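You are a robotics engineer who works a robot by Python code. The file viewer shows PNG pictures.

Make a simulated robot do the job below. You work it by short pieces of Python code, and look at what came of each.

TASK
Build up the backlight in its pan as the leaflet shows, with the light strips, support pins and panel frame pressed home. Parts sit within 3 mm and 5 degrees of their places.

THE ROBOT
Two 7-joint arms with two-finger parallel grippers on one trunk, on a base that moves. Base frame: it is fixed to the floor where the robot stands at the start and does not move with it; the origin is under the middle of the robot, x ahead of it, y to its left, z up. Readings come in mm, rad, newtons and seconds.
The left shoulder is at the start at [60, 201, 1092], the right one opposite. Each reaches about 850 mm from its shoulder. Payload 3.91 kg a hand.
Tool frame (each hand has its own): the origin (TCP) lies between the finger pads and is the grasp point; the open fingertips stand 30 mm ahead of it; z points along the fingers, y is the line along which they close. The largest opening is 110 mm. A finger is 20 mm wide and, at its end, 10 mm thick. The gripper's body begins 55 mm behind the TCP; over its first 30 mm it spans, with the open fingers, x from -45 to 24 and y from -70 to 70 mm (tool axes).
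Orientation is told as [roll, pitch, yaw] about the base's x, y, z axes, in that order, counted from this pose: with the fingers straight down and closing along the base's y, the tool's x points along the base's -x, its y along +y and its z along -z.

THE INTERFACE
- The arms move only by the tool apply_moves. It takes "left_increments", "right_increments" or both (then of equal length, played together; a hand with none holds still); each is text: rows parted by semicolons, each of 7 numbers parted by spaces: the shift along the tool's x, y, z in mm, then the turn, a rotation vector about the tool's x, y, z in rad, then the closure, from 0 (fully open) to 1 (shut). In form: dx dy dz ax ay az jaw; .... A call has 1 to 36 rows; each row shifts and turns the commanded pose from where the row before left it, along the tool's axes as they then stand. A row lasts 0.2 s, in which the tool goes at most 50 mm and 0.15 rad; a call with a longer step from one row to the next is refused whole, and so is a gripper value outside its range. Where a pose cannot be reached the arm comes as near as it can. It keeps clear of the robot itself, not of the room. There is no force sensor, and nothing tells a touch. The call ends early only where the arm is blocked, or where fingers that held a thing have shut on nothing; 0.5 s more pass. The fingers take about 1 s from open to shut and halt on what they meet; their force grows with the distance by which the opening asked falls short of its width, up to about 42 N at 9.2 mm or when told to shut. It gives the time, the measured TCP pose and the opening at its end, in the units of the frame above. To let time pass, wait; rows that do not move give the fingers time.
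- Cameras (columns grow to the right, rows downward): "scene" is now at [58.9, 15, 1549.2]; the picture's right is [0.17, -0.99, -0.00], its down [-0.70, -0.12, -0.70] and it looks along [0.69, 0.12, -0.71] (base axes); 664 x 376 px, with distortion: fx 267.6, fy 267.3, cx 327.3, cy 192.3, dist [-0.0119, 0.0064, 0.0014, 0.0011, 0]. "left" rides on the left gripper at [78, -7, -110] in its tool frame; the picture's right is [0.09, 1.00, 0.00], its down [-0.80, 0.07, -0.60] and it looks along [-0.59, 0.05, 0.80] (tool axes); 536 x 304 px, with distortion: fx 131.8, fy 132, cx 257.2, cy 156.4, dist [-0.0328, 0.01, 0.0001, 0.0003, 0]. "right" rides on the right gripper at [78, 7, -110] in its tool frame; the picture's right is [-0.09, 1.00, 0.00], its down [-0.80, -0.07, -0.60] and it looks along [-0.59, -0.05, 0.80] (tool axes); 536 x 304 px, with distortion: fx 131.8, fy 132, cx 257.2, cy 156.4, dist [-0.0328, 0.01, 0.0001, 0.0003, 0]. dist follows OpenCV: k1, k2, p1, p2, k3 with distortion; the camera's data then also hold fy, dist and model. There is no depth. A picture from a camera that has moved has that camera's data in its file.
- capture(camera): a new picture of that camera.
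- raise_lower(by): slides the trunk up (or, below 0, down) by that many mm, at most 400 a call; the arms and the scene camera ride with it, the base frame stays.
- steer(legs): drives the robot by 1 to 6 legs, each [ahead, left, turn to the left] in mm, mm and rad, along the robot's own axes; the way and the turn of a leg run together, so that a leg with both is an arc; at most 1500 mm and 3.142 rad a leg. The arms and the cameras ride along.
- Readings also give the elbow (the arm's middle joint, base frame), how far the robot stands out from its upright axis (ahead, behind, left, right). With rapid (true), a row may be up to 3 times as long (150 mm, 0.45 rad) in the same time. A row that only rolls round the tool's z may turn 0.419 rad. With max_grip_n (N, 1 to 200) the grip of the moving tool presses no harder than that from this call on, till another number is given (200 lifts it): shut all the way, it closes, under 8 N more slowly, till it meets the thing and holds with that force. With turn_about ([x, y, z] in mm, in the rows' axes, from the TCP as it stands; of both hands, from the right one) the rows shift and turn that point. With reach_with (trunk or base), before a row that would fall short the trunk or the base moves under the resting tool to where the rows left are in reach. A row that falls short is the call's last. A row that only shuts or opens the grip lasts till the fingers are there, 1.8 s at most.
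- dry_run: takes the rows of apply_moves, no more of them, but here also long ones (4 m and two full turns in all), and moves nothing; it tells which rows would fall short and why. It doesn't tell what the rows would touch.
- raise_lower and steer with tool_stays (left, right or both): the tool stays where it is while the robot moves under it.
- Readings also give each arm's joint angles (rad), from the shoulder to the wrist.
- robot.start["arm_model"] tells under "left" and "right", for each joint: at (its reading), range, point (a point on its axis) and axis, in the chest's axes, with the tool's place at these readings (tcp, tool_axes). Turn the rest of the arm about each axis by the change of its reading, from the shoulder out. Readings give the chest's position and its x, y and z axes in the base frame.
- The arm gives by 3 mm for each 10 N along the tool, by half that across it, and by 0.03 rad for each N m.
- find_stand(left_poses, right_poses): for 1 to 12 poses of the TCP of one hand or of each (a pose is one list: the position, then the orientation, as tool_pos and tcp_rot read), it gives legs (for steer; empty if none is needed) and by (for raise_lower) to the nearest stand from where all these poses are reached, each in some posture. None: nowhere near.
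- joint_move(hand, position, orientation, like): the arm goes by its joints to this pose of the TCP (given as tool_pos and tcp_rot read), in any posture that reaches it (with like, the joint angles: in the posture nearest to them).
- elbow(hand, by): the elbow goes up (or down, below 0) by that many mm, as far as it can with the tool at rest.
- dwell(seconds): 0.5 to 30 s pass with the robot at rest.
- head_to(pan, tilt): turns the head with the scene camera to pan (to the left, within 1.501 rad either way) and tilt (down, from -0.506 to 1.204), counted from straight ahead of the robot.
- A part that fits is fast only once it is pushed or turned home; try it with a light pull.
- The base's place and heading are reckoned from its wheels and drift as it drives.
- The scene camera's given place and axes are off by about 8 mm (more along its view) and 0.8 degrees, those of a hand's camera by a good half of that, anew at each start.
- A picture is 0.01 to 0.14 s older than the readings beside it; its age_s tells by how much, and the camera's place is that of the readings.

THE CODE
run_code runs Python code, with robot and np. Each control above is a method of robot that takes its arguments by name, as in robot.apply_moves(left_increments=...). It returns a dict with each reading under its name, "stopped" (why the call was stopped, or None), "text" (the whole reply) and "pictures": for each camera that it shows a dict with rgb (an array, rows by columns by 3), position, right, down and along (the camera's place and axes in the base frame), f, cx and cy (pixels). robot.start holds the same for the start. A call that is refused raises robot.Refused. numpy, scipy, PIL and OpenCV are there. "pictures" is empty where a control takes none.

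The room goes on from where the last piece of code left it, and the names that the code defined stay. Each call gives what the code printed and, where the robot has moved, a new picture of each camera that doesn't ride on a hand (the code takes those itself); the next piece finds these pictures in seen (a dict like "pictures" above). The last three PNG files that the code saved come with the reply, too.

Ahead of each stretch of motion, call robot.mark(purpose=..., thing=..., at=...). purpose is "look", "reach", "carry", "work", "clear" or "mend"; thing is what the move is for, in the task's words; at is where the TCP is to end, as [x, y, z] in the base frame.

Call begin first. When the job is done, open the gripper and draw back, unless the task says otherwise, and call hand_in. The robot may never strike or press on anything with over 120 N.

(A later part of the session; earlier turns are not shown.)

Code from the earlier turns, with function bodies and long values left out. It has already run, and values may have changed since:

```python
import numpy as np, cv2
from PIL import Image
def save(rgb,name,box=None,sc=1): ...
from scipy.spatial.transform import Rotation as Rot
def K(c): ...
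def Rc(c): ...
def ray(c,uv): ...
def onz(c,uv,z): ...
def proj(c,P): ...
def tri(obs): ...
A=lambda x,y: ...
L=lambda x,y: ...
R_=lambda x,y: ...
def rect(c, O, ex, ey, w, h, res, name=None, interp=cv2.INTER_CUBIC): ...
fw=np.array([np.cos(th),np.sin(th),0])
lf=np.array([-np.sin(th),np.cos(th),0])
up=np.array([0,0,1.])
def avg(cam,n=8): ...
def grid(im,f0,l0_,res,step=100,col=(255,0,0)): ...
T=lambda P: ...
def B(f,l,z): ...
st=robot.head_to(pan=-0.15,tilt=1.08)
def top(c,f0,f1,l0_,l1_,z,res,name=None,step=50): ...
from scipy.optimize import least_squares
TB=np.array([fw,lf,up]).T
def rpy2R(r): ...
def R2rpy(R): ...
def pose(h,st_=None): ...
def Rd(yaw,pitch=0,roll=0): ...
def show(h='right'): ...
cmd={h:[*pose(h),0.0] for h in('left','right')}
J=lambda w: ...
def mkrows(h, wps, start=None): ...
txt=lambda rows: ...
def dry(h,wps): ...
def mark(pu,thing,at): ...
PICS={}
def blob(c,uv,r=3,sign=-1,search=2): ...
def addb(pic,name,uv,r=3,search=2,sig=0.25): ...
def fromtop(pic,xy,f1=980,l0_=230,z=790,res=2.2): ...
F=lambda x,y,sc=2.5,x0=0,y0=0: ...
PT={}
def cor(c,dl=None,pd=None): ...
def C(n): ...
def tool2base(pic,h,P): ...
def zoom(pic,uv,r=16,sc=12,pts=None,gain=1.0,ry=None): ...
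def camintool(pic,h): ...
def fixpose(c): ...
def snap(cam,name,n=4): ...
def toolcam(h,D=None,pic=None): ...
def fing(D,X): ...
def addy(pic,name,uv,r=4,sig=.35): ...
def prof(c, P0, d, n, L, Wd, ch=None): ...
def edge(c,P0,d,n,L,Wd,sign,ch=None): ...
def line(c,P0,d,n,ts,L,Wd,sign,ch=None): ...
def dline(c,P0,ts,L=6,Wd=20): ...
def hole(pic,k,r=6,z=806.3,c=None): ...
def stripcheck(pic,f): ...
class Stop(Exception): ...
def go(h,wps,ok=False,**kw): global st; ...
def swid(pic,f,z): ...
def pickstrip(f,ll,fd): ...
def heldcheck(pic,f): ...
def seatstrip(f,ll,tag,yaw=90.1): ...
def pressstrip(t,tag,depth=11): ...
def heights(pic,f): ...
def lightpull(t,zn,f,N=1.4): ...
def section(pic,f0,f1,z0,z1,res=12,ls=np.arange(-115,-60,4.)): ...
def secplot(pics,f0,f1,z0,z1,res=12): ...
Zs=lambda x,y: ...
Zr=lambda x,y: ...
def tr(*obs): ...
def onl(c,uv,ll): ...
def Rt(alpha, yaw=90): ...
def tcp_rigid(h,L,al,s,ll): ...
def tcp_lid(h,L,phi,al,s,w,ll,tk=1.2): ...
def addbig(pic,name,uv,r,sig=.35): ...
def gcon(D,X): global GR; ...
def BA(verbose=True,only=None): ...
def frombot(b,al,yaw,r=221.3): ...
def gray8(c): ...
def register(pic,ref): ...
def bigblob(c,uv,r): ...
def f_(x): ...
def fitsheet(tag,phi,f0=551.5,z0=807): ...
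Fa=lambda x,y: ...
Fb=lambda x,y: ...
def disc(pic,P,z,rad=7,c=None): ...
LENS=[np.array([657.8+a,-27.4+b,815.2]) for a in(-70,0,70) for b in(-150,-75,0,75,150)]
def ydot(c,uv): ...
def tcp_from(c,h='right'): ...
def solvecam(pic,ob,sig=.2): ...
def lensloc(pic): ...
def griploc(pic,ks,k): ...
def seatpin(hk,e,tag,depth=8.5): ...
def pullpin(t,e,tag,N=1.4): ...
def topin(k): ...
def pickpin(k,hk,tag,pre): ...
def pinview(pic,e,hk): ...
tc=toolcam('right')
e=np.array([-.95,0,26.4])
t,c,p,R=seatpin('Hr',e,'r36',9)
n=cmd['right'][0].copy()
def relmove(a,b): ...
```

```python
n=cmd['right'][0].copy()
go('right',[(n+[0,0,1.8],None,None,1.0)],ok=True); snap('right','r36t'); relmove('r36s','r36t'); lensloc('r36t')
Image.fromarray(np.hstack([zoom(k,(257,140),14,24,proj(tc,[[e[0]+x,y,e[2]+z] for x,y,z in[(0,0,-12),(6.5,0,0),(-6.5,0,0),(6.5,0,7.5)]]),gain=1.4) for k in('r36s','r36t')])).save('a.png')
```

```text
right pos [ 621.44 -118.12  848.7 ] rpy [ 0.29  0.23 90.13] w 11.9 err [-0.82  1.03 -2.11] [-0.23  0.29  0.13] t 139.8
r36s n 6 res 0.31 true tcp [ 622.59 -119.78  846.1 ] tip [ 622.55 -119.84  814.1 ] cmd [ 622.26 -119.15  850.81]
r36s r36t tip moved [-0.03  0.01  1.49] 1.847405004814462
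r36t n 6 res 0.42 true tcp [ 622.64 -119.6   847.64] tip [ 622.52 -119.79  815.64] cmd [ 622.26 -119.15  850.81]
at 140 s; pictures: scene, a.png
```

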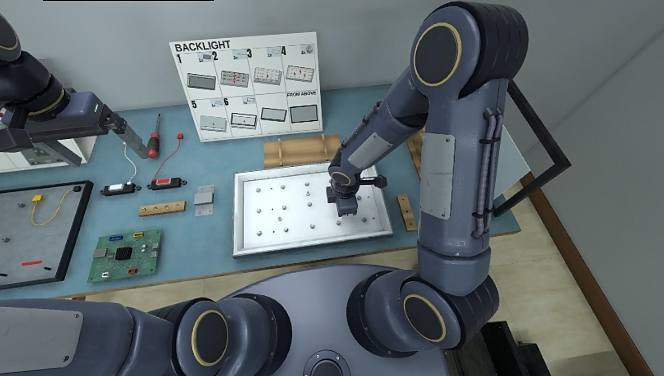

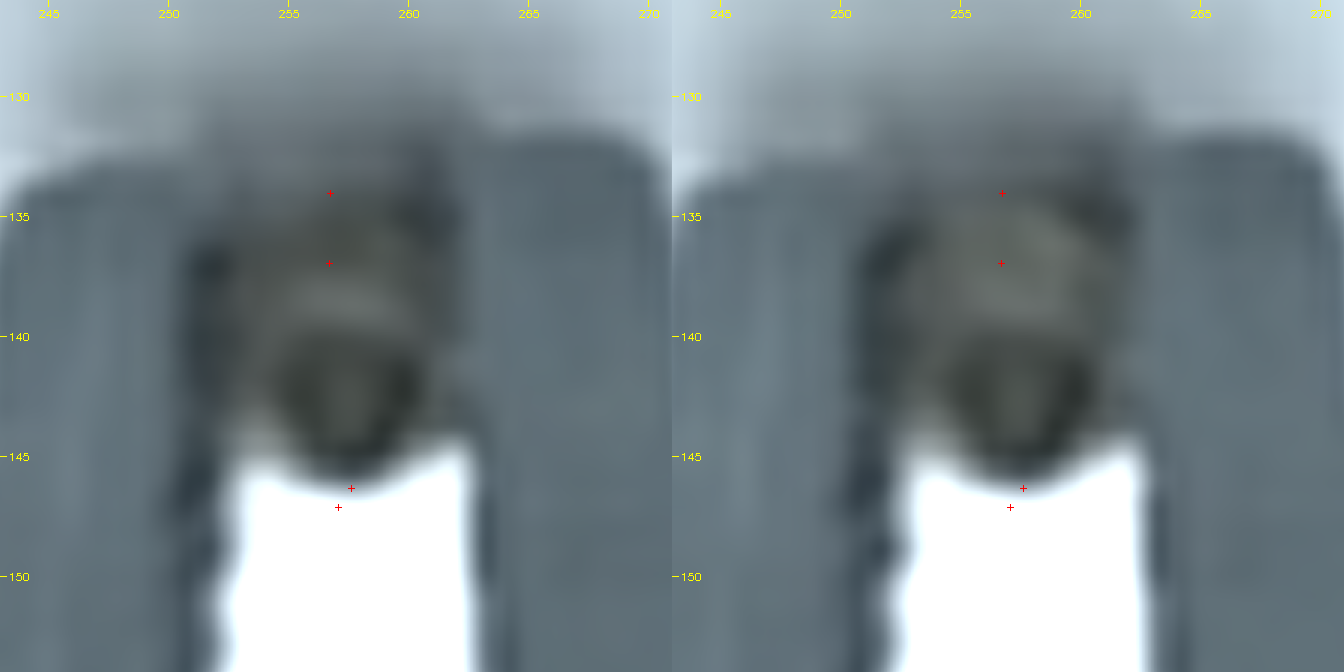

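```python
mark('work','support pin',t)
n=cmd['right'][0].copy()
go('right',[(n+[0,0,10],None,None,3.4)],ok=True); snap('right','r37h'); lensloc('r37h')
Image.fromarray(np.hstack([zoom(k,(257,140),14,24,proj(tc,[[e[0]+x,y,e[2]+z] for x,y,z in[(0,0,-12),(6.5,0,0),(-6.5,0,0),(6.5,0,7.5)]]),gain=1.4) for k in('r36h','r37h')])).save('a.png')
```

```text
right pos [ 621.54 -119.84  859.2 ] rpy [ 0.29  0.11 90.13] w 11.9 err [-0.72 -0.69 -1.61] [-0.11  0.29  0.13] t 140.9
r37h n 6 res 0.16 true tcp [ 622.13 -119.97  859.33] tip [ 621.99 -120.05  827.34] cmd [ 622.26 -119.15  860.81]
at 141 s; pictures: scene, a.png
```

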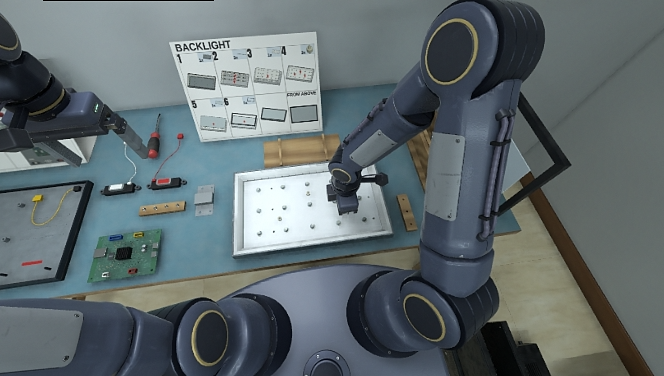

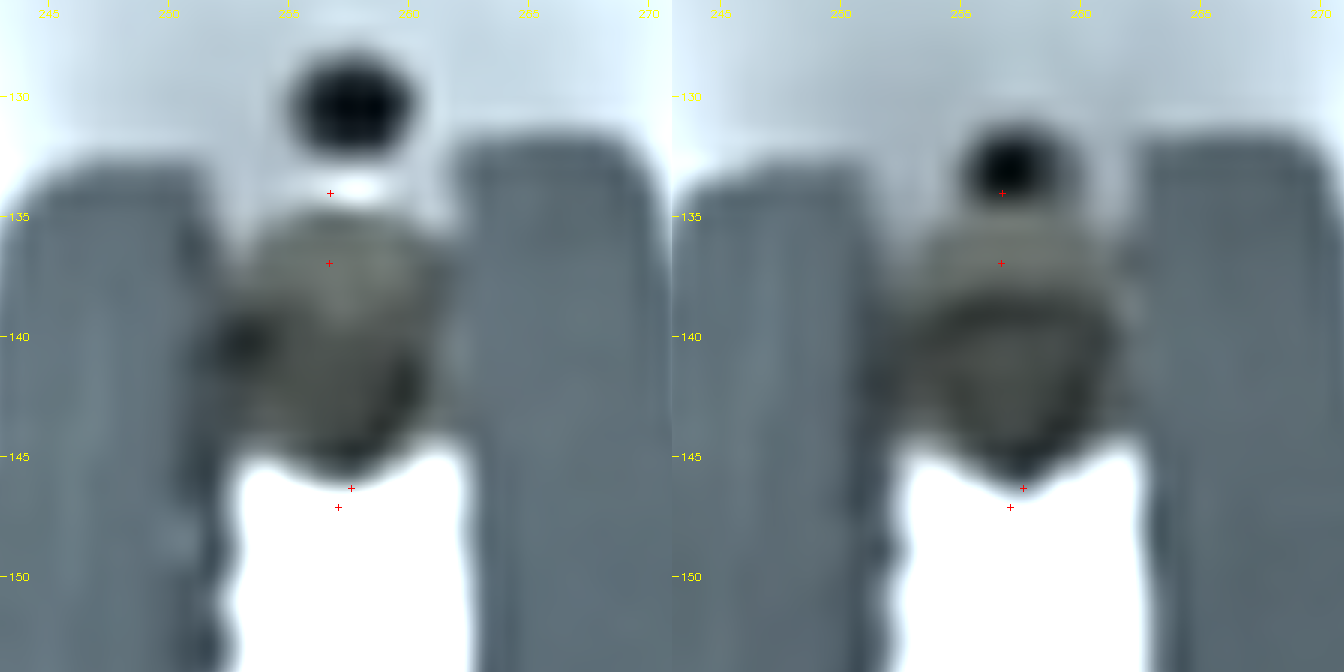

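```python
e=np.array([-2.2,0,28.6])
c,p,R=lensloc('r37h'); foot=p+R@[e[0],0,e[2]+7.5]
t=cmd['right'][0]+np.array([PT['Hr'][0],PT['Hr'][1]-.1,810])-foot-[0,0,1.2]
go('right',[(t+[0,0,9],None,None,3),(t-[0,0,10],None,None,3)],max_grip_n=35)
snap('right','r37p'); c,p,R=lensloc('r37p'); print('foot',p+R@[e[0],0,e[2]+7.5])
t2=t.copy(); t2[2]=p[2]+.3+2.2
Image.fromarray(zoom('r37p',(257,140),14,24,proj(tc,[[e[0]+x,y,e[2]+z] for x,y,z in[(0,0,-12),(6.5,0,0),(-6.5,0,0),(6.5,0,7.5)]]),gain=1.4)).save('b.png')
```

```text
r37h n 6 res 0.16 true tcp [ 622.13 -119.97  859.33] tip [ 621.99 -120.05  827.34] cmd [ 622.26 -119.15  860.81]
right pos [ 623.28 -118.57  844.5 ] rpy [ 0.17  0.34 90.07] w 11.2 err [0.5  0.04 8.12] [-0.34  0.17  0.07] t 143.0
r37p n 6 res 0.24 true tcp [ 623.06 -119.19  843.72] tip [ 623.02 -119.41  811.72] cmd [ 622.78 -118.61  836.38]
foot [ 623.   -117.24  807.61]
at 143 s; pictures: scene, b.png
```

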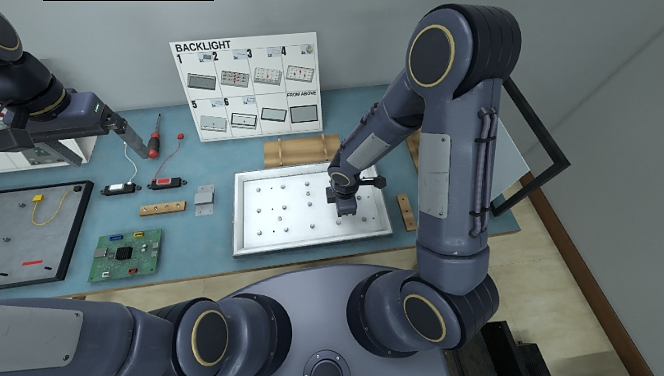

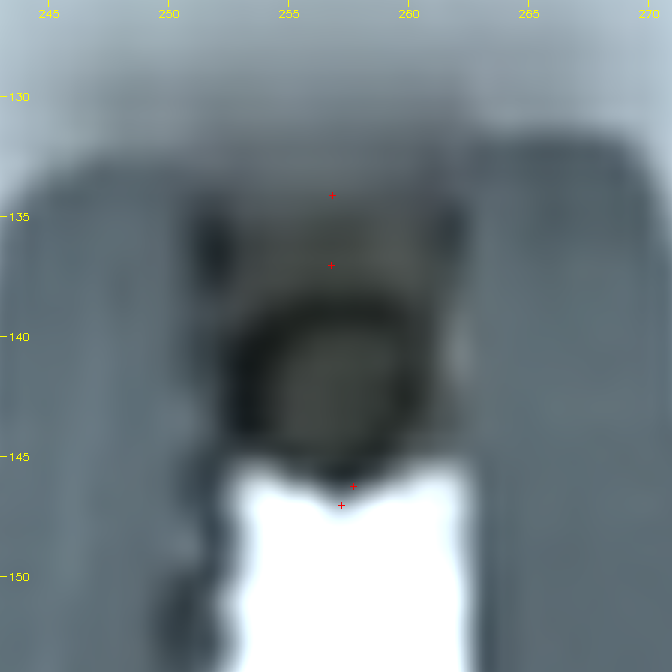

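```python
pullpin(t2,e,'r37')
relmove('r37q','r37r')
```

```text
right pos [ 621.49 -118.04  843.5 ] rpy [ 0.17 -0.29 90.18] w 19.2 err [-1.29  0.57 -0.52] [0.29 0.17 0.18] t 144.1
right pos [ 621.89 -118.52  843.8 ] rpy [ 0.29 -0.17 90.18] w 12.5 err [-0.89  0.08 -0.22] [0.17 0.29 0.18] t 144.9
r37q n 6 res 0.26 true tcp [ 623.09 -119.07  842.8 ] tip [ 622.95 -119.04  810.8 ] cmd [ 622.78 -118.61  844.02]
right pos [ 622.14 -118.32  847.1 ] rpy [ 0.29 -0.17 90.18] w 12.6 err [-0.64  0.29 -1.72] [0.17 0.29 0.18] t 145.9
r37r n 6 res 0.33 true tcp [ 623.   -119.33  846.64] tip [ 622.85 -119.3   814.64] cmd [ 622.78 -118.61  848.82]
r37q n 6 res 0.26 true tcp [ 623.09 -119.07  842.8 ] tip [ 622.95 -119.04  810.8 ] cmd [ 622.78 -118.61  848.82]
r37q r37r tip moved [-0.1  -0.25  3.6 ] 3.733310366400744
at 146 s; pictures: scene, a.png
```

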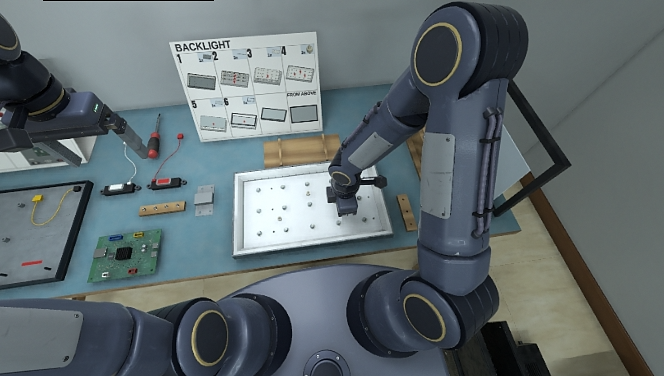

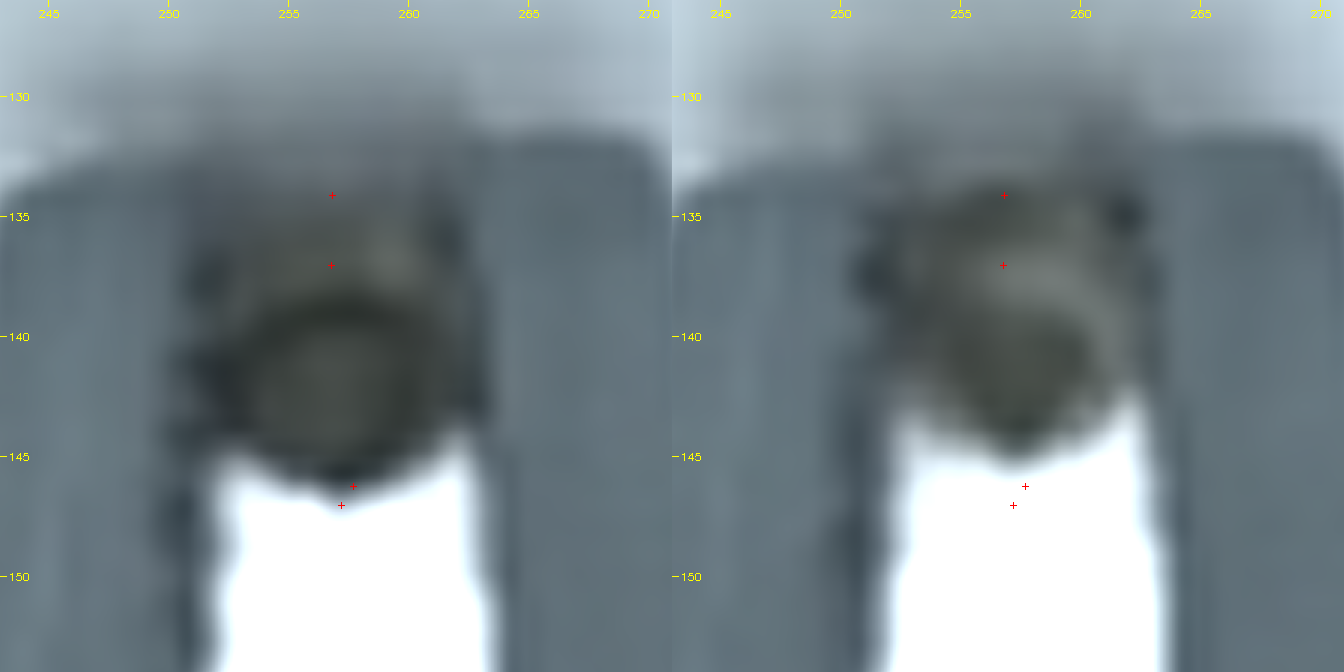

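```python
n=cmd['right'][0].copy()
mark('clear','support pin',n+[0,0,30])
go('right',[(n,None,J(30),4),(n+[0,0,30],None,J(36),30),((645,-160,945),Rd(82),None,42)],max_grip_n=200)
snap('right','r38')
mark('reach','diffuser plate',(762,-489,1072))
go('right',[((725,-350,1100),Rd(35),None,45,.14)])
snap('right','r39'); snap('scene','s39'); snap('left','l39')
go('right',[((755,-455,1135),Rd(7),None,45,.14),((762,-489,1118),Rd(0),None,45)])
snap('right','r40'); snap('scene','s40'); snap('left','l40')
save(PICS['r38']['rgb'][::-1,::-1],'a.png',None,2.5);save(PICS['r39']['rgb'][::-1,::-1],'b.png',None,2.5);save(PICS['r40']['rgb'][::-1,::-1],'c.png',None,2.5)
```

```text
right pos [ 643.52 -159.44  945.9 ] rpy [ 0.06 -0.06 82.1 ] w 35.7 err [-1.48  0.56  0.9 ] [0.06 0.05 0.1 ] t 147.6
right pos [ 724.23 -350.66 1099.9 ] rpy [ 0.46  0.11 34.95] w 35.7 err [-0.77 -0.66 -0.1 ] [ 0.31  0.36 -0.05] t 149.3
right pos [ 762.19 -489.31 1117.2 ] rpy [ 0.11  0.11 -0.23] w 35.7 err [ 0.19 -0.31 -0.8 ] [ 0.11  0.11 -0.23] t 150.9
at 151 s; pictures: scene, a.png, b.png, c.png
```

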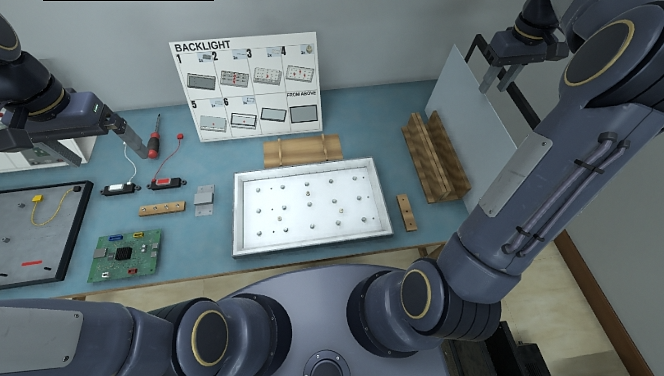

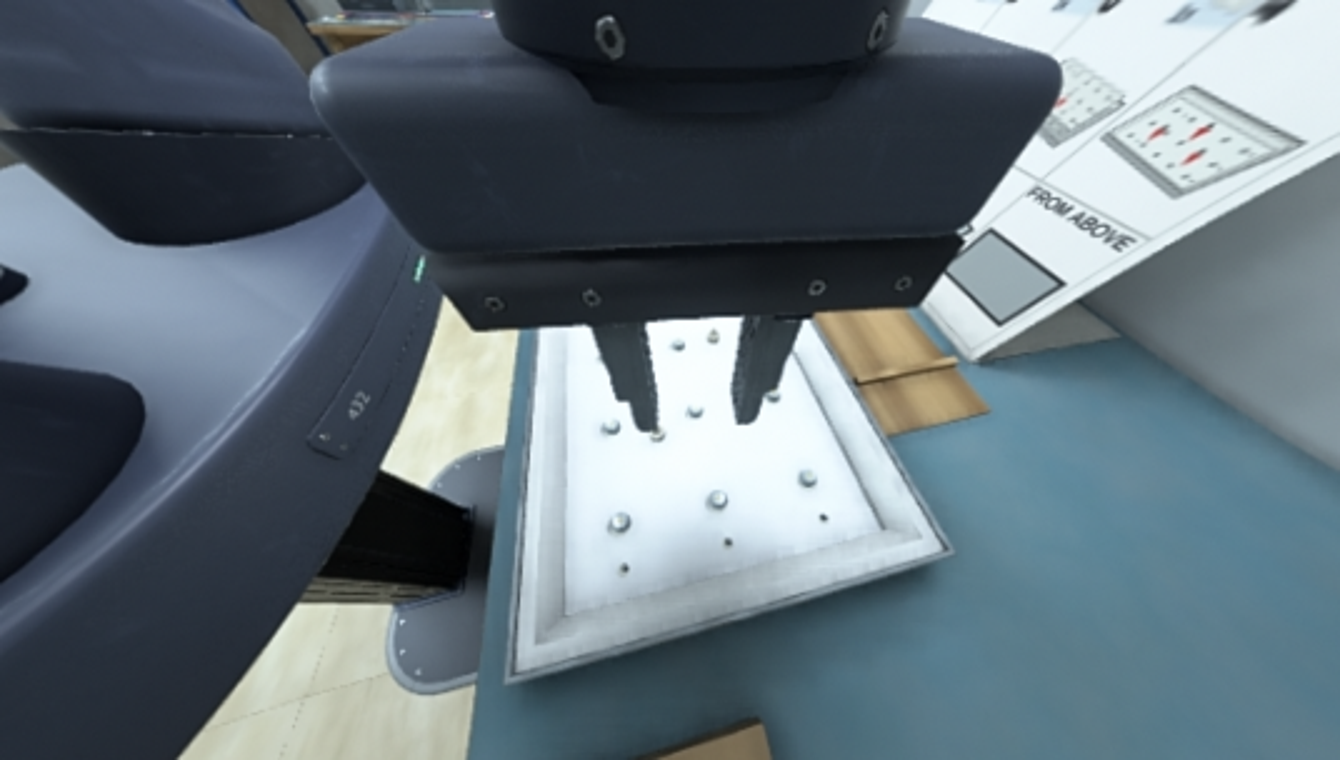

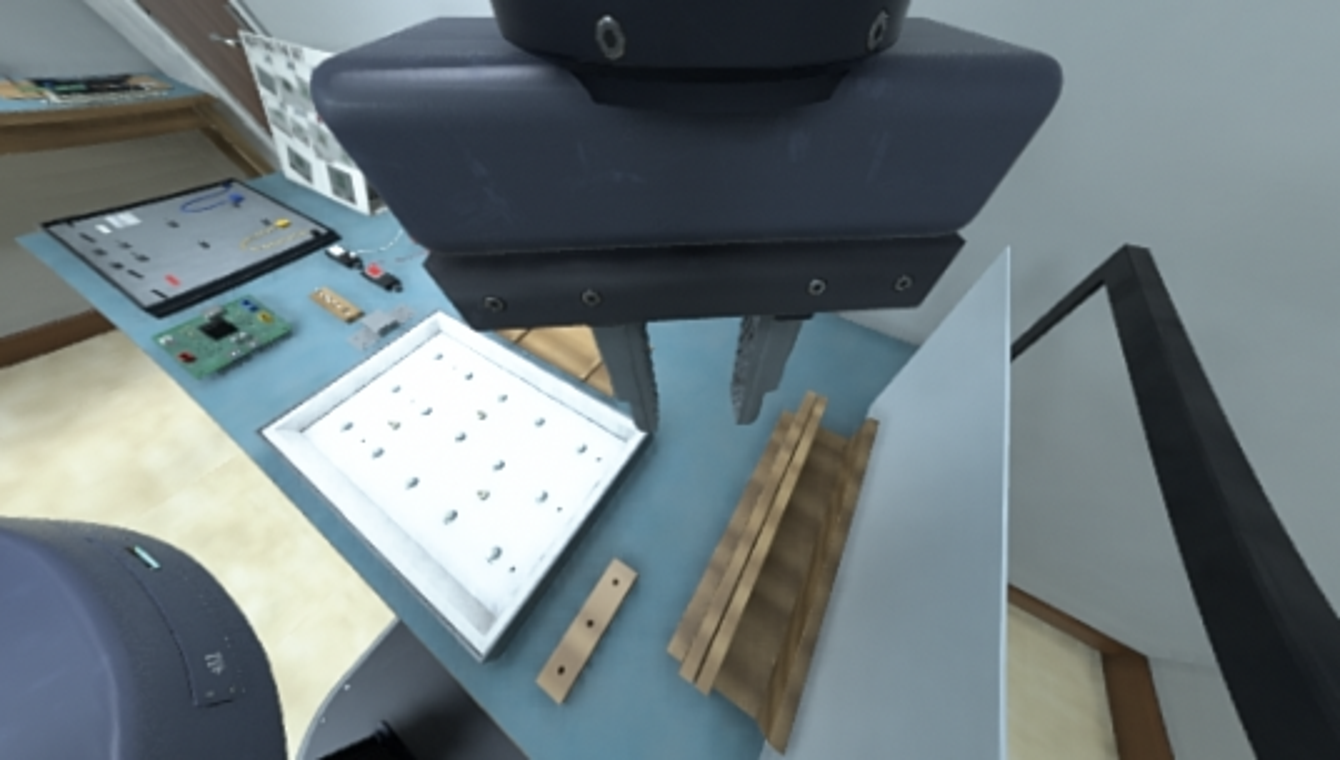

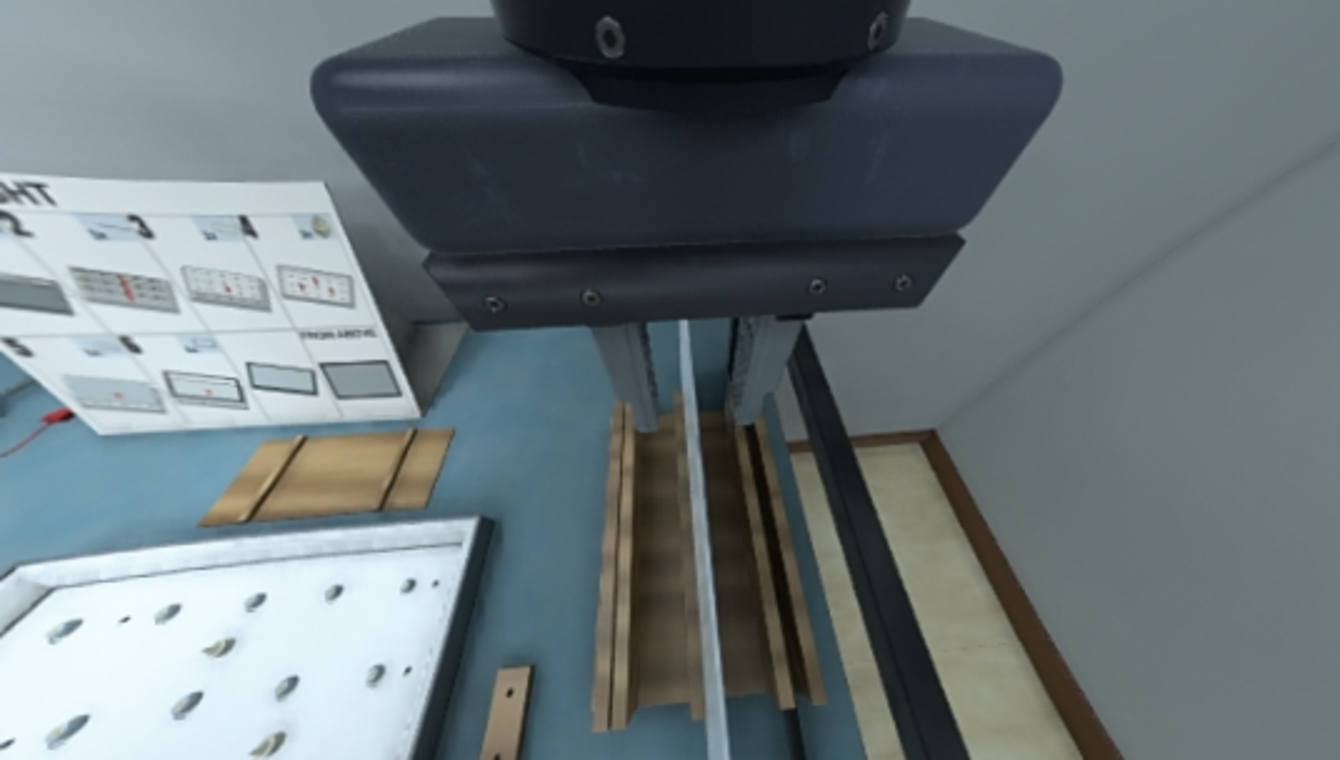

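```python
ob=[(PT[k]+[0,0,.5],blob(PICS['r38'],proj(C('r38'),TB@PT[k])[0],r=3,search=2)[0]) for k in('R1','R2','R3')]
for P in LENS:
    if P[1]<-170: b=ydot(C('r38'),proj(C('r38'),TB@P)[0]); ob.append((P,b[0]))
c38,_,_=solvecam('r38',ob)
top(c38,510,805,-120,-270,830,4.5,'a.png',10)
c40=C('r40'); cs=register('s31','s2')
def face(c,ll=-488.3,b=-.008): 
    return grid(rect(c,B(1000,ll+b*(1100-935),1100),-fw,-up+lf*-b,480,310,1.5),1100,1000,1.5,20)
Image.fromarray(np.vstack([np.hstack([face(cs),face(C('r39'))]),np.hstack([face(C('r24')),face(C('r1'))])])).save('b.png')
top(c40,660,860,-440,-600,1062,5,'c.png',10)
pl=lambda f,z:np.array([f,-488.3-.008*(z-935)-.002*(f-762),z])
for nm,c in(('s31',cs),('s2',C('s2')),('s1',C('s1')),('r39',C('r39')),('r24',C('r24')),('r2',C('r2')),('r1',C('r1')),('r25',C('r25'))):
    o=[]
    for P0,d,n,sg in[(pl(762,1062),up,(1,0,0),-1),(pl(976,1030),(1,0,0),up,-1),(pl(548,1040),(-1,0,0),up,-1),(pl(548,850),(-1,0,0),up,-1),(pl(565,811),-up,(1,0,0),-1)]:
        try: o.append(round(edge(c,P0,d,n,24,16,sg,[-.3,0,1] if abs(d[2])<.5 or d[2]>0 else None),1))
        except Exception as e_: o.append(None)
    print(nm,'top-1062, far-976, 548-near x2, 811-bottom',[float(x) for x in o])
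```

```text
r38 n 6 res 0.23 true tcp [ 644.9  -159.09  944.69] tip [ 644.89 -159.06  912.69] cmd [ 762. -489. 1118.]
s31 reg 112 [-1.65 -1.03  0.79 -0.55  0.78 -0.75] med 0.03835291717567202
s31 top-1062, far-976, 548-near x2, 811-bottom [3.4, 3.5, 1.2, 0.9, 1.6]
s2 top-1062, far-976, 548-near x2, 811-bottom [3.7, 2.7, 1.5, 1.3, 1.3]
s1 top-1062, far-976, 548-near x2, 811-bottom [4.1, 2.1, 2.0, 1.9, 0.5]
r39 top-1062, far-976, 548-near x2, 811-bottom [2.9, 1.9, nan, nan, nan]
r24 top-1062, far-976, 548-near x2, 811-bottom [2.0, 2.2, nan, nan, nan]
r2 top-1062, far-976, 548-near x2, 811-bottom [nan, nan, nan, nan, nan]
r1 top-1062, far-976, 548-near x2, 811-bottom [3.3, 9.6, 0.4, 0.5, 4.7]
r25 top-1062, far-976, 548-near x2, 811-bottom [6.0, 4.2, nan, nan, nan]
at 151 s; pictures: a.png, b.png, c.png
```

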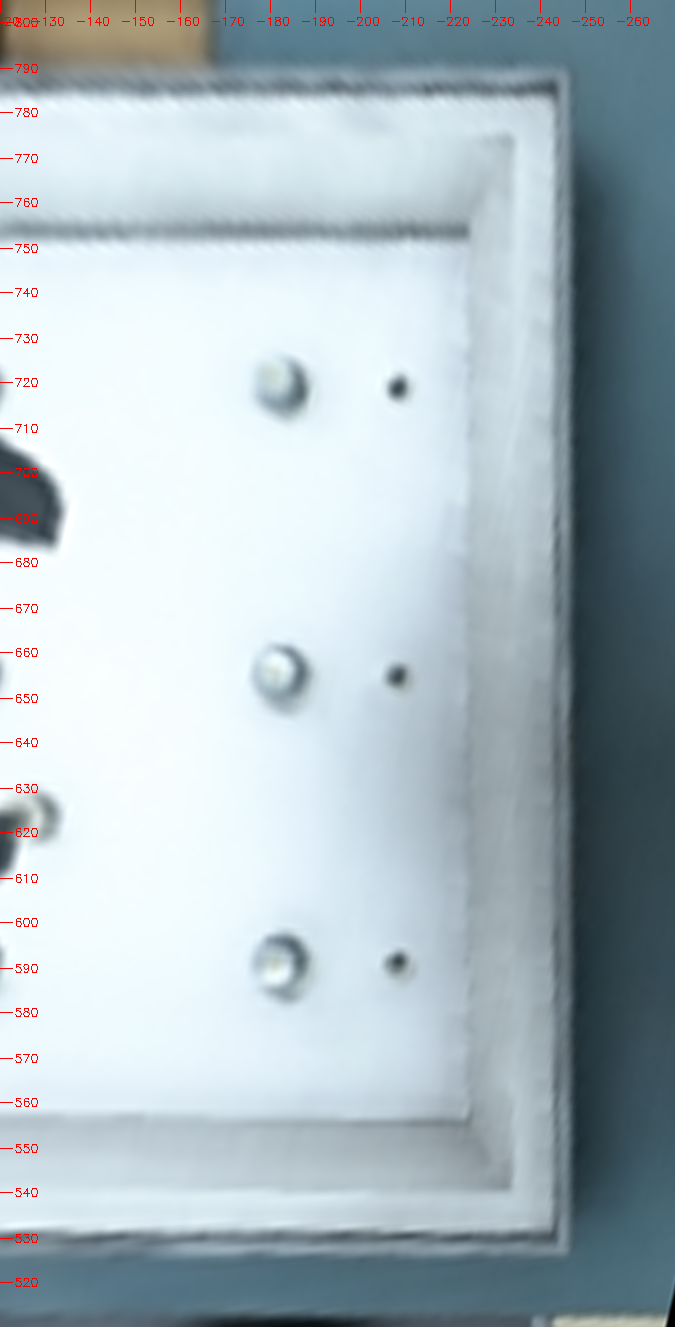

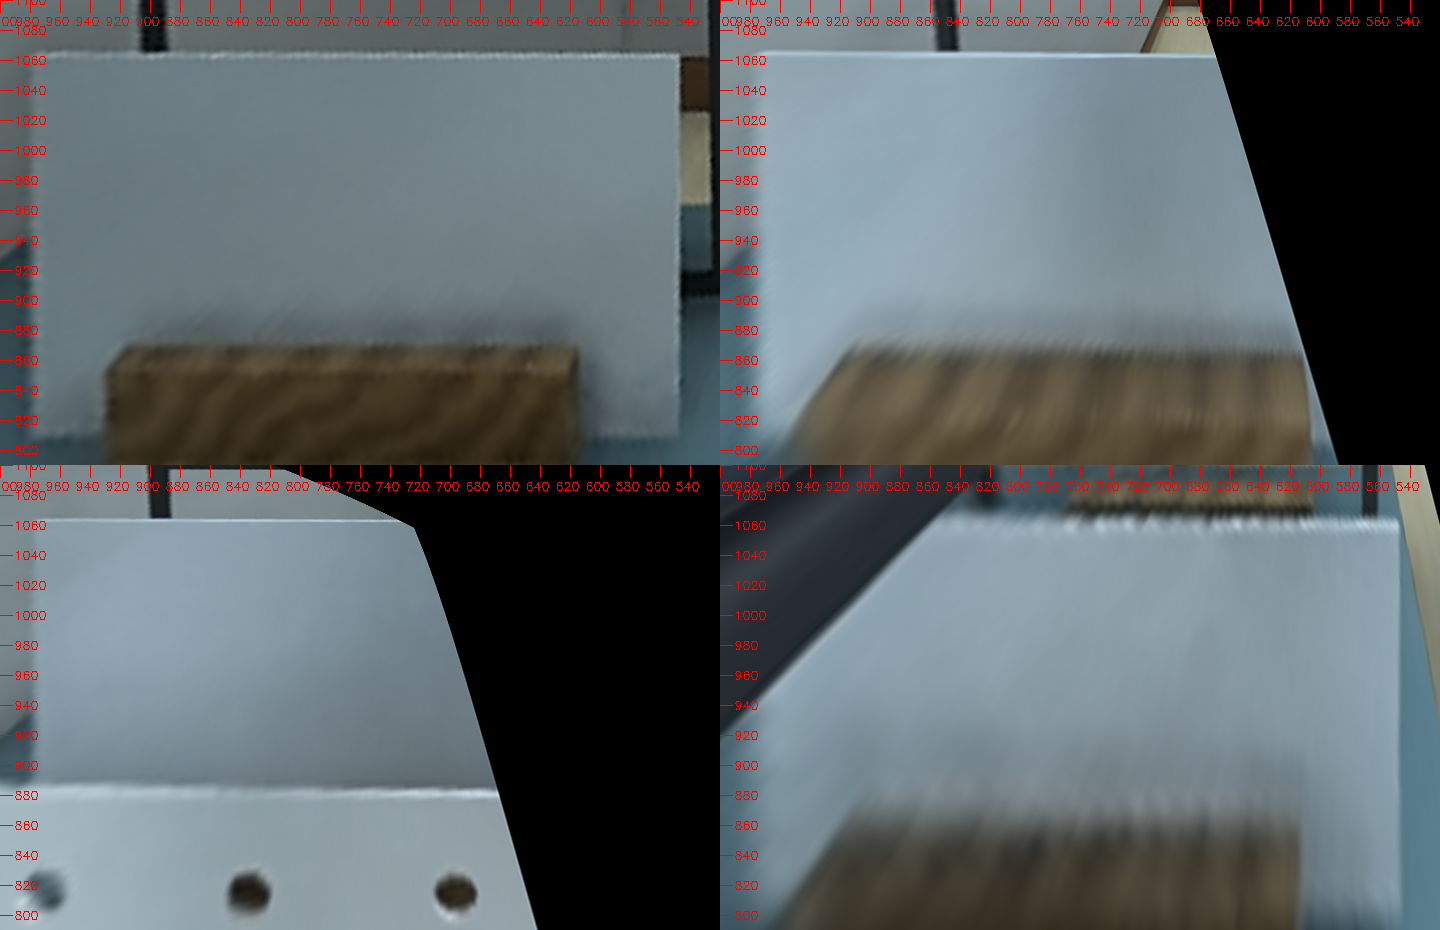

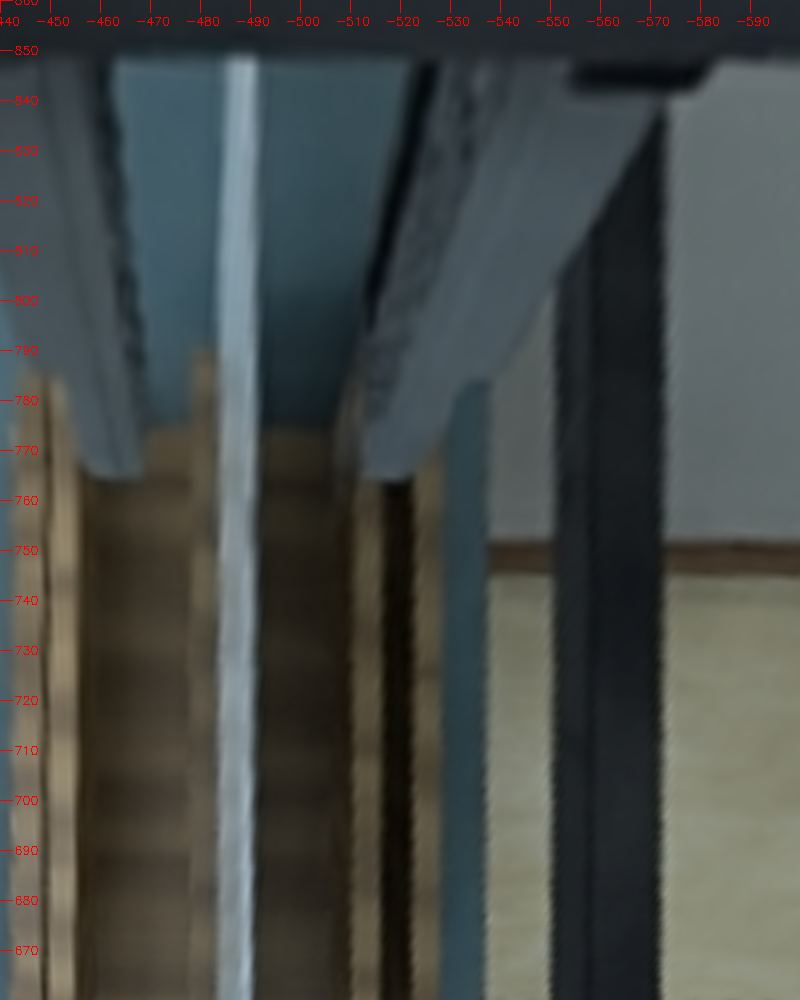

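```python
g=np.array([762.5,-489.6,1072.3])
mark('reach','diffuser plate',g)
go('right',[(g+[0,0,12],Rd(0,0,.2),J(26),25),(g,None,None,12),(g,None,1.0,12)])
snap('right','r41'); snap('scene','s41')
assert 0.3<st['right_width']<4
RD=262.0
mark('carry','diffuser plate',frombot((532,-27.4,829),58,90,RD)[0])
W=[(g+[0,0,10],None,None,10),(g+[0,0,85],None,None,25)]
for b,al,yaw,v in[((756,-460,905),90,2,40),((712,-345,908),87,22,45),((655,-205,905),79,50,45),((595,-85,895),69,78,45),((556,-33,870),61,89,40),((540,-27.4,850),58,90,25),((534,-27.4,838),58,90,15)]:
    p,R=frombot(b,al,yaw,RD); W.append((p,R,None,v,.13))
go('right',W)
snap('right','r42'); snap('scene','s42'); snap('left','l42')
save(PICS['r42']['rgb'][::-1,::-1],'a.png',None,2.5);save(PICS['s42']['rgb'],'b.png',(190,90,450,280),5);save(PICS['l42']['rgb'][::-1,::-1],'c.png',(300,100,536,304),5)
```

```text
right pos [ 762.75 -490.85 1070.7 ] rpy [ 0.29  0.17 -0.11] w 1.4 err [ 0.25 -1.25 -1.6 ] [ 0.09  0.17 -0.11] t 152.5
right pos [ 673.32  -27.3  1059.3 ] rpy [32.2   0.   90.13] w 1.4 err [ 0.48  0.1  -0.89] [-0.    0.2   0.13] t 158.0
at 158 s; pictures: scene, a.png, b.png, c.png
```

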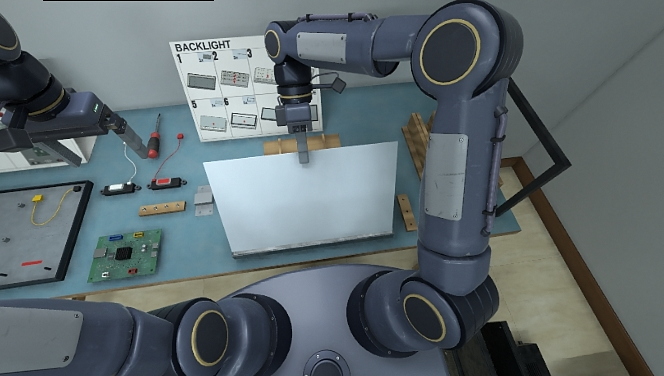

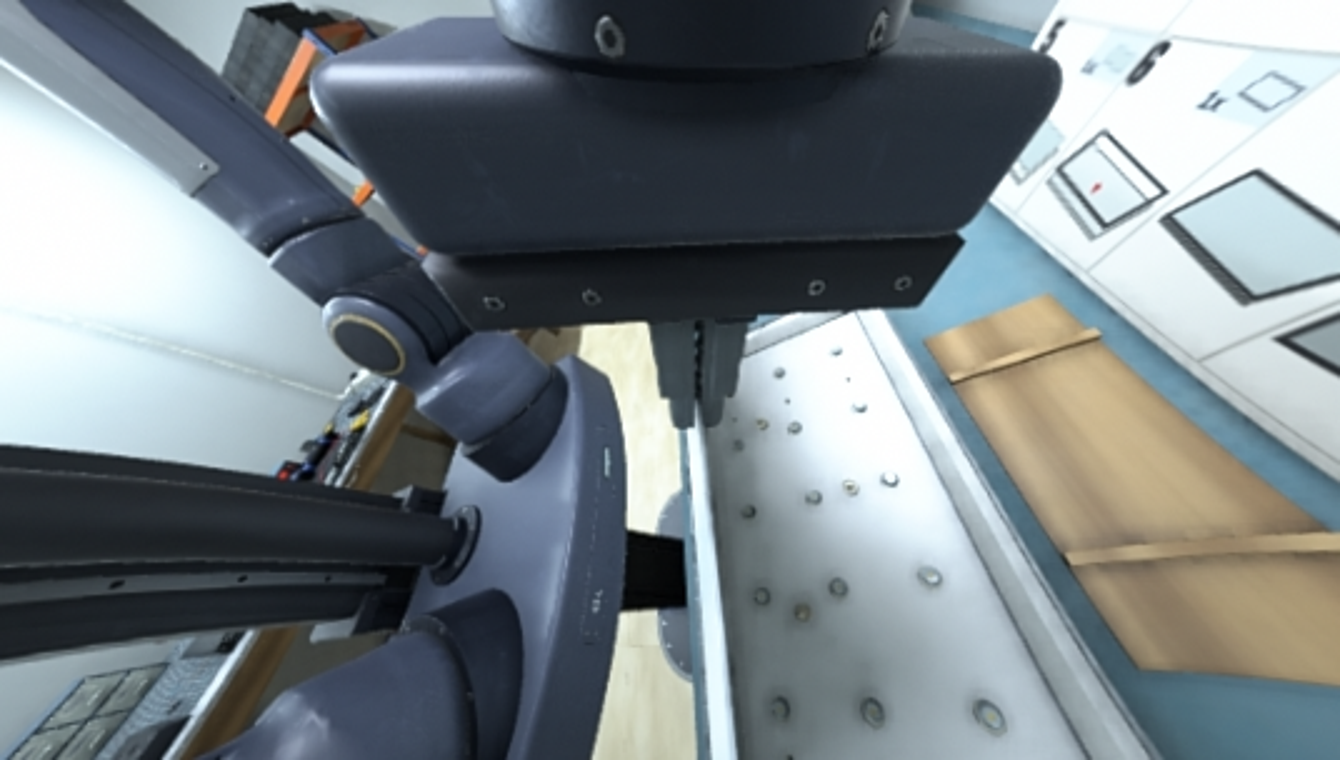

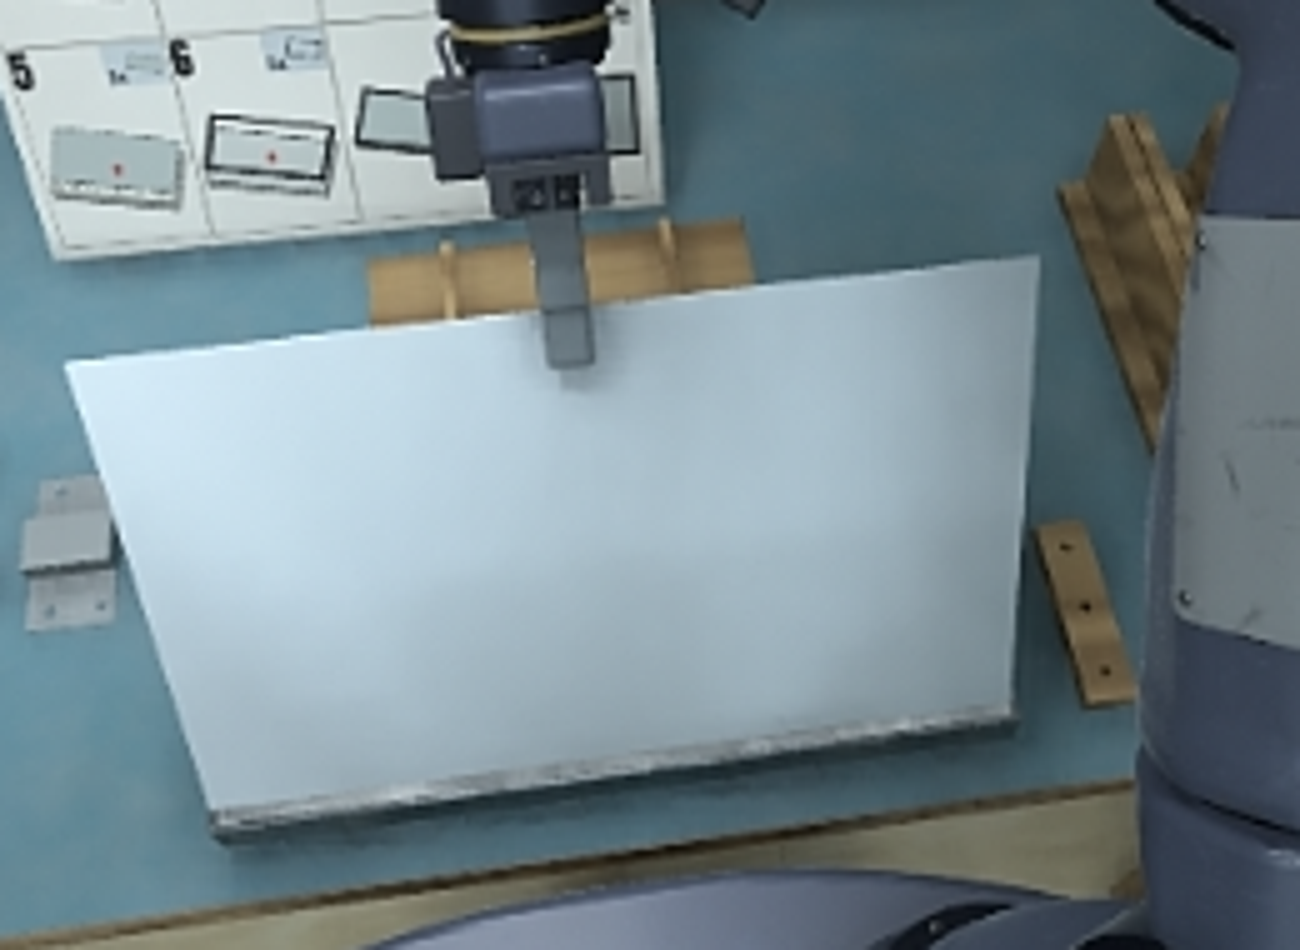

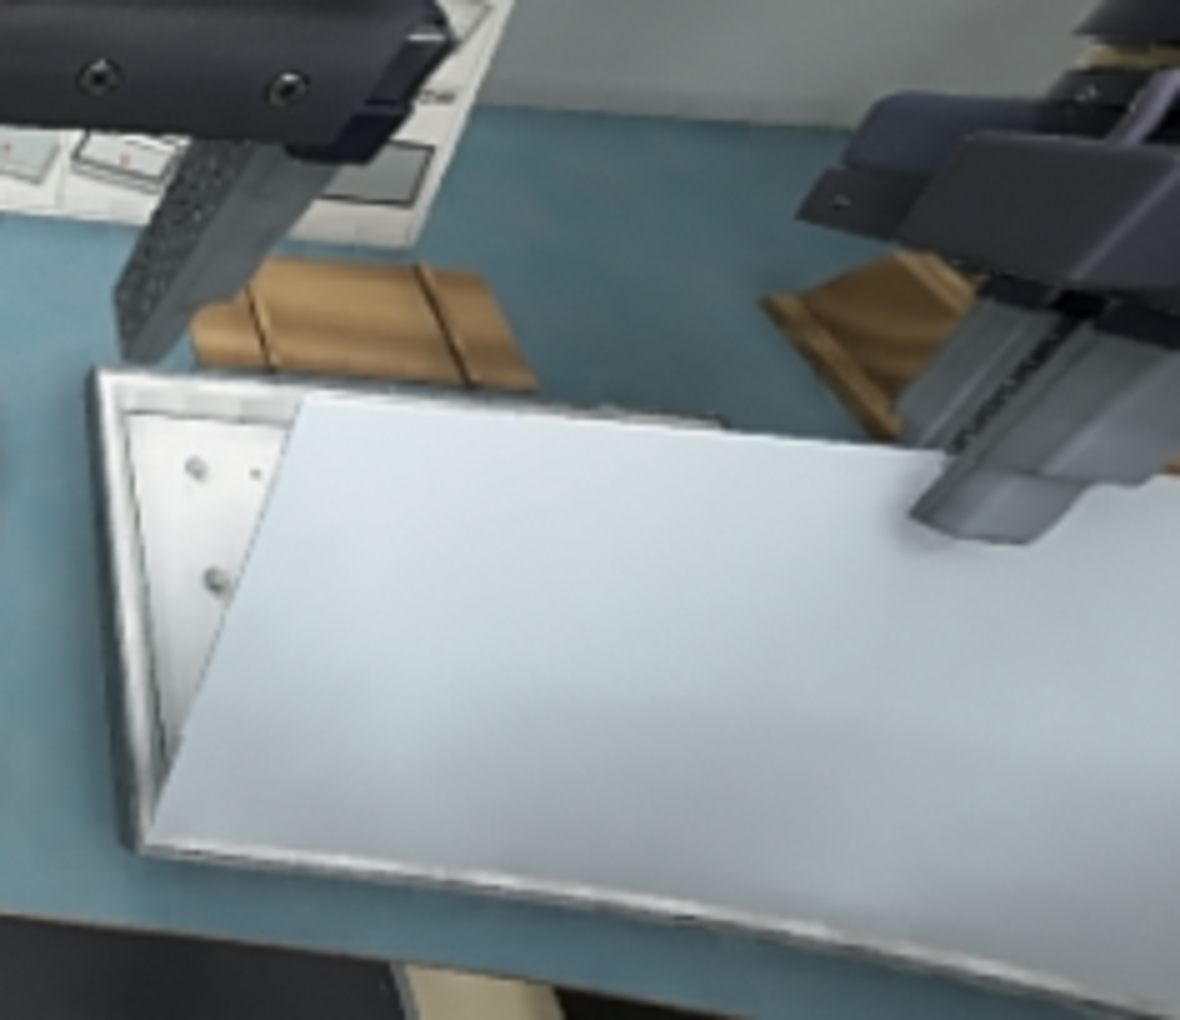

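```python
cs=register('s42','s2'); cl=register('l42','l1')
c=cor(PICS['r42']); ob=[]
for P in LENS:
    uv=proj(c,TB@P)[0]
    if 8<uv[1]<125:
        b=ydot(c,uv)
        if b and b[1]>25: ob.append((P,b[0]))
cr,p,R=solvecam('r42',ob); print(np.degrees(R2rpy(R)),'kin bottom',[p+R@[x,0,RD-1] for x in(-215,0,215)])
# edge samples of the sheet (tool frame), upper face y=+1
def samples(c,segs,p,R):
    out=[]
    for P0,d,n,ts,ch,L_ in segs:
        for t_ in ts:
            q=np.array(P0,float)+t_*np.array(n); Q=p+R@q; uv=proj(c,TB@Q)[0]
            if not(6<uv[0]<c['rgb'].shape[1]-6 and 6<uv[1]<c['rgb'].shape[0]-6): continue
            o=edge(c,Q,R@d,R@n,L_,24,-1,ch); a=proj(c,TB@(Q+R@d*o))[0]; b=proj(c,TB@(Q+R@d*o+R@n))[0]; tn=(b-a)/np.linalg.norm(b-a)
            out.append((c,q,np.array(d,float),a,np.array([-tn[1],tn[0]]),o))
    return out
zc=RD-1-127
S1=samples(cs,[((215,1,zc),[1,0,0],[0,0,1],np.arange(-105,100,25),None,12),((-215,1,zc),[-1,0,0],[0,0,1],[-105,-85,20,45,70,95],None,12),((0,1,zc-127),[0,0,-1],[1,0,0],[-190,-160,-130,-70,70,130,160,190],None,12)],p,R)
S2=samples(cl,[((0,-1,zc-127),[0,0,-1],[1,0,0],[-60,-40,-28],None,12)],p,R)
print(np.array([s_[5] for s_ in S1]),np.array([s_[5] for s_ in S2]))
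def f_(x):
    R2=R@Rot.from_rotvec(x[3:6]/1000).as_matrix()
    return np.r_[[(proj(c,TB@(p+R@x[:3]+R2@(q+d*(x[6] if d[0] else x[7]))))[0]-a)@nn/.12 for c,q,d,a,nn,o in S1+S2],x/np.array([2,1,1.5,10,5,3,1.5,1])]
r=least_squares(f_,np.zeros(8),loss='soft_l1'); print(r.x,np.std(r.fun))
R2=R@Rot.from_rotvec(r.x[3:6]/1000).as_matrix()
for x in(-215,0,215): print(p+R@r.x[:3]+R2@np.array([x,0,RD-1]))
tc=toolcam('right',pic='r42')
im=rect(tc,(150,-30,RD-1),(0,1,0),(-1,0,0),60,250,5); im=np.ascontiguousarray(np.clip(im,0,255).astype(np.uint8)); cv2.line(im,(155,0),(155,40),(255,0,0)); cv2.line(im,(155,600),(155,640),(255,0,0))
Image.fromarray(np.rot90(im)).save('a.png')
Image.fromarray(np.vstack([top(c_,505,565,215,-270,836,2.8,None,20) for c_ in(cs,cl,cr,register('s40','s2'))])).save('b.png')
```

```text
s42 reg 112 [-1.59 -0.47  0.64 -0.22  0.72 -0.53] med 0.033057436917843575
l42 reg 54 [ 0.85 -0.32  0.05 -0.04 -0.41 -0.26] med 0.047735873880611734
r42 n 3 res 0.10 true tcp [ 675.22  -27.23 1058.56] tip [ 658.19  -27.26 1031.46] cmd [ 672.84  -27.4  1060.19]
[32.14 -0.01 90.12] kin bottom [array([535.9 , 187.51, 837.59]), array([536.36, -27.49, 837.56]), array([ 536.82, -242.49,  837.53])]
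[-0.78 -0.65 -0.76 -0.44 -1.1  -1.35 -1.26 -2.09 -1.7   0.96  1.02  1.48  1.47  1.78  1.54  0.39 -0.04 -0.36 -0.47 -1.19 -1.92 -1.98 -1.76] [-0.38 -0.49 -0.55]
[-0.67 -0.39  0.73  2.95 -5.13  1.29  0.4  -0.3 ] 0.6140968588718569
[537.31 189.52 837.15]
[536.95 -25.48 836.33]
[ 536.59 -240.48  835.51]
s40 reg 112 [ 0.01 -0.51 -0.   -0.28  0.19  0.19] med 0.02533423888183961
at 158 s; pictures: a.png, b.png
```

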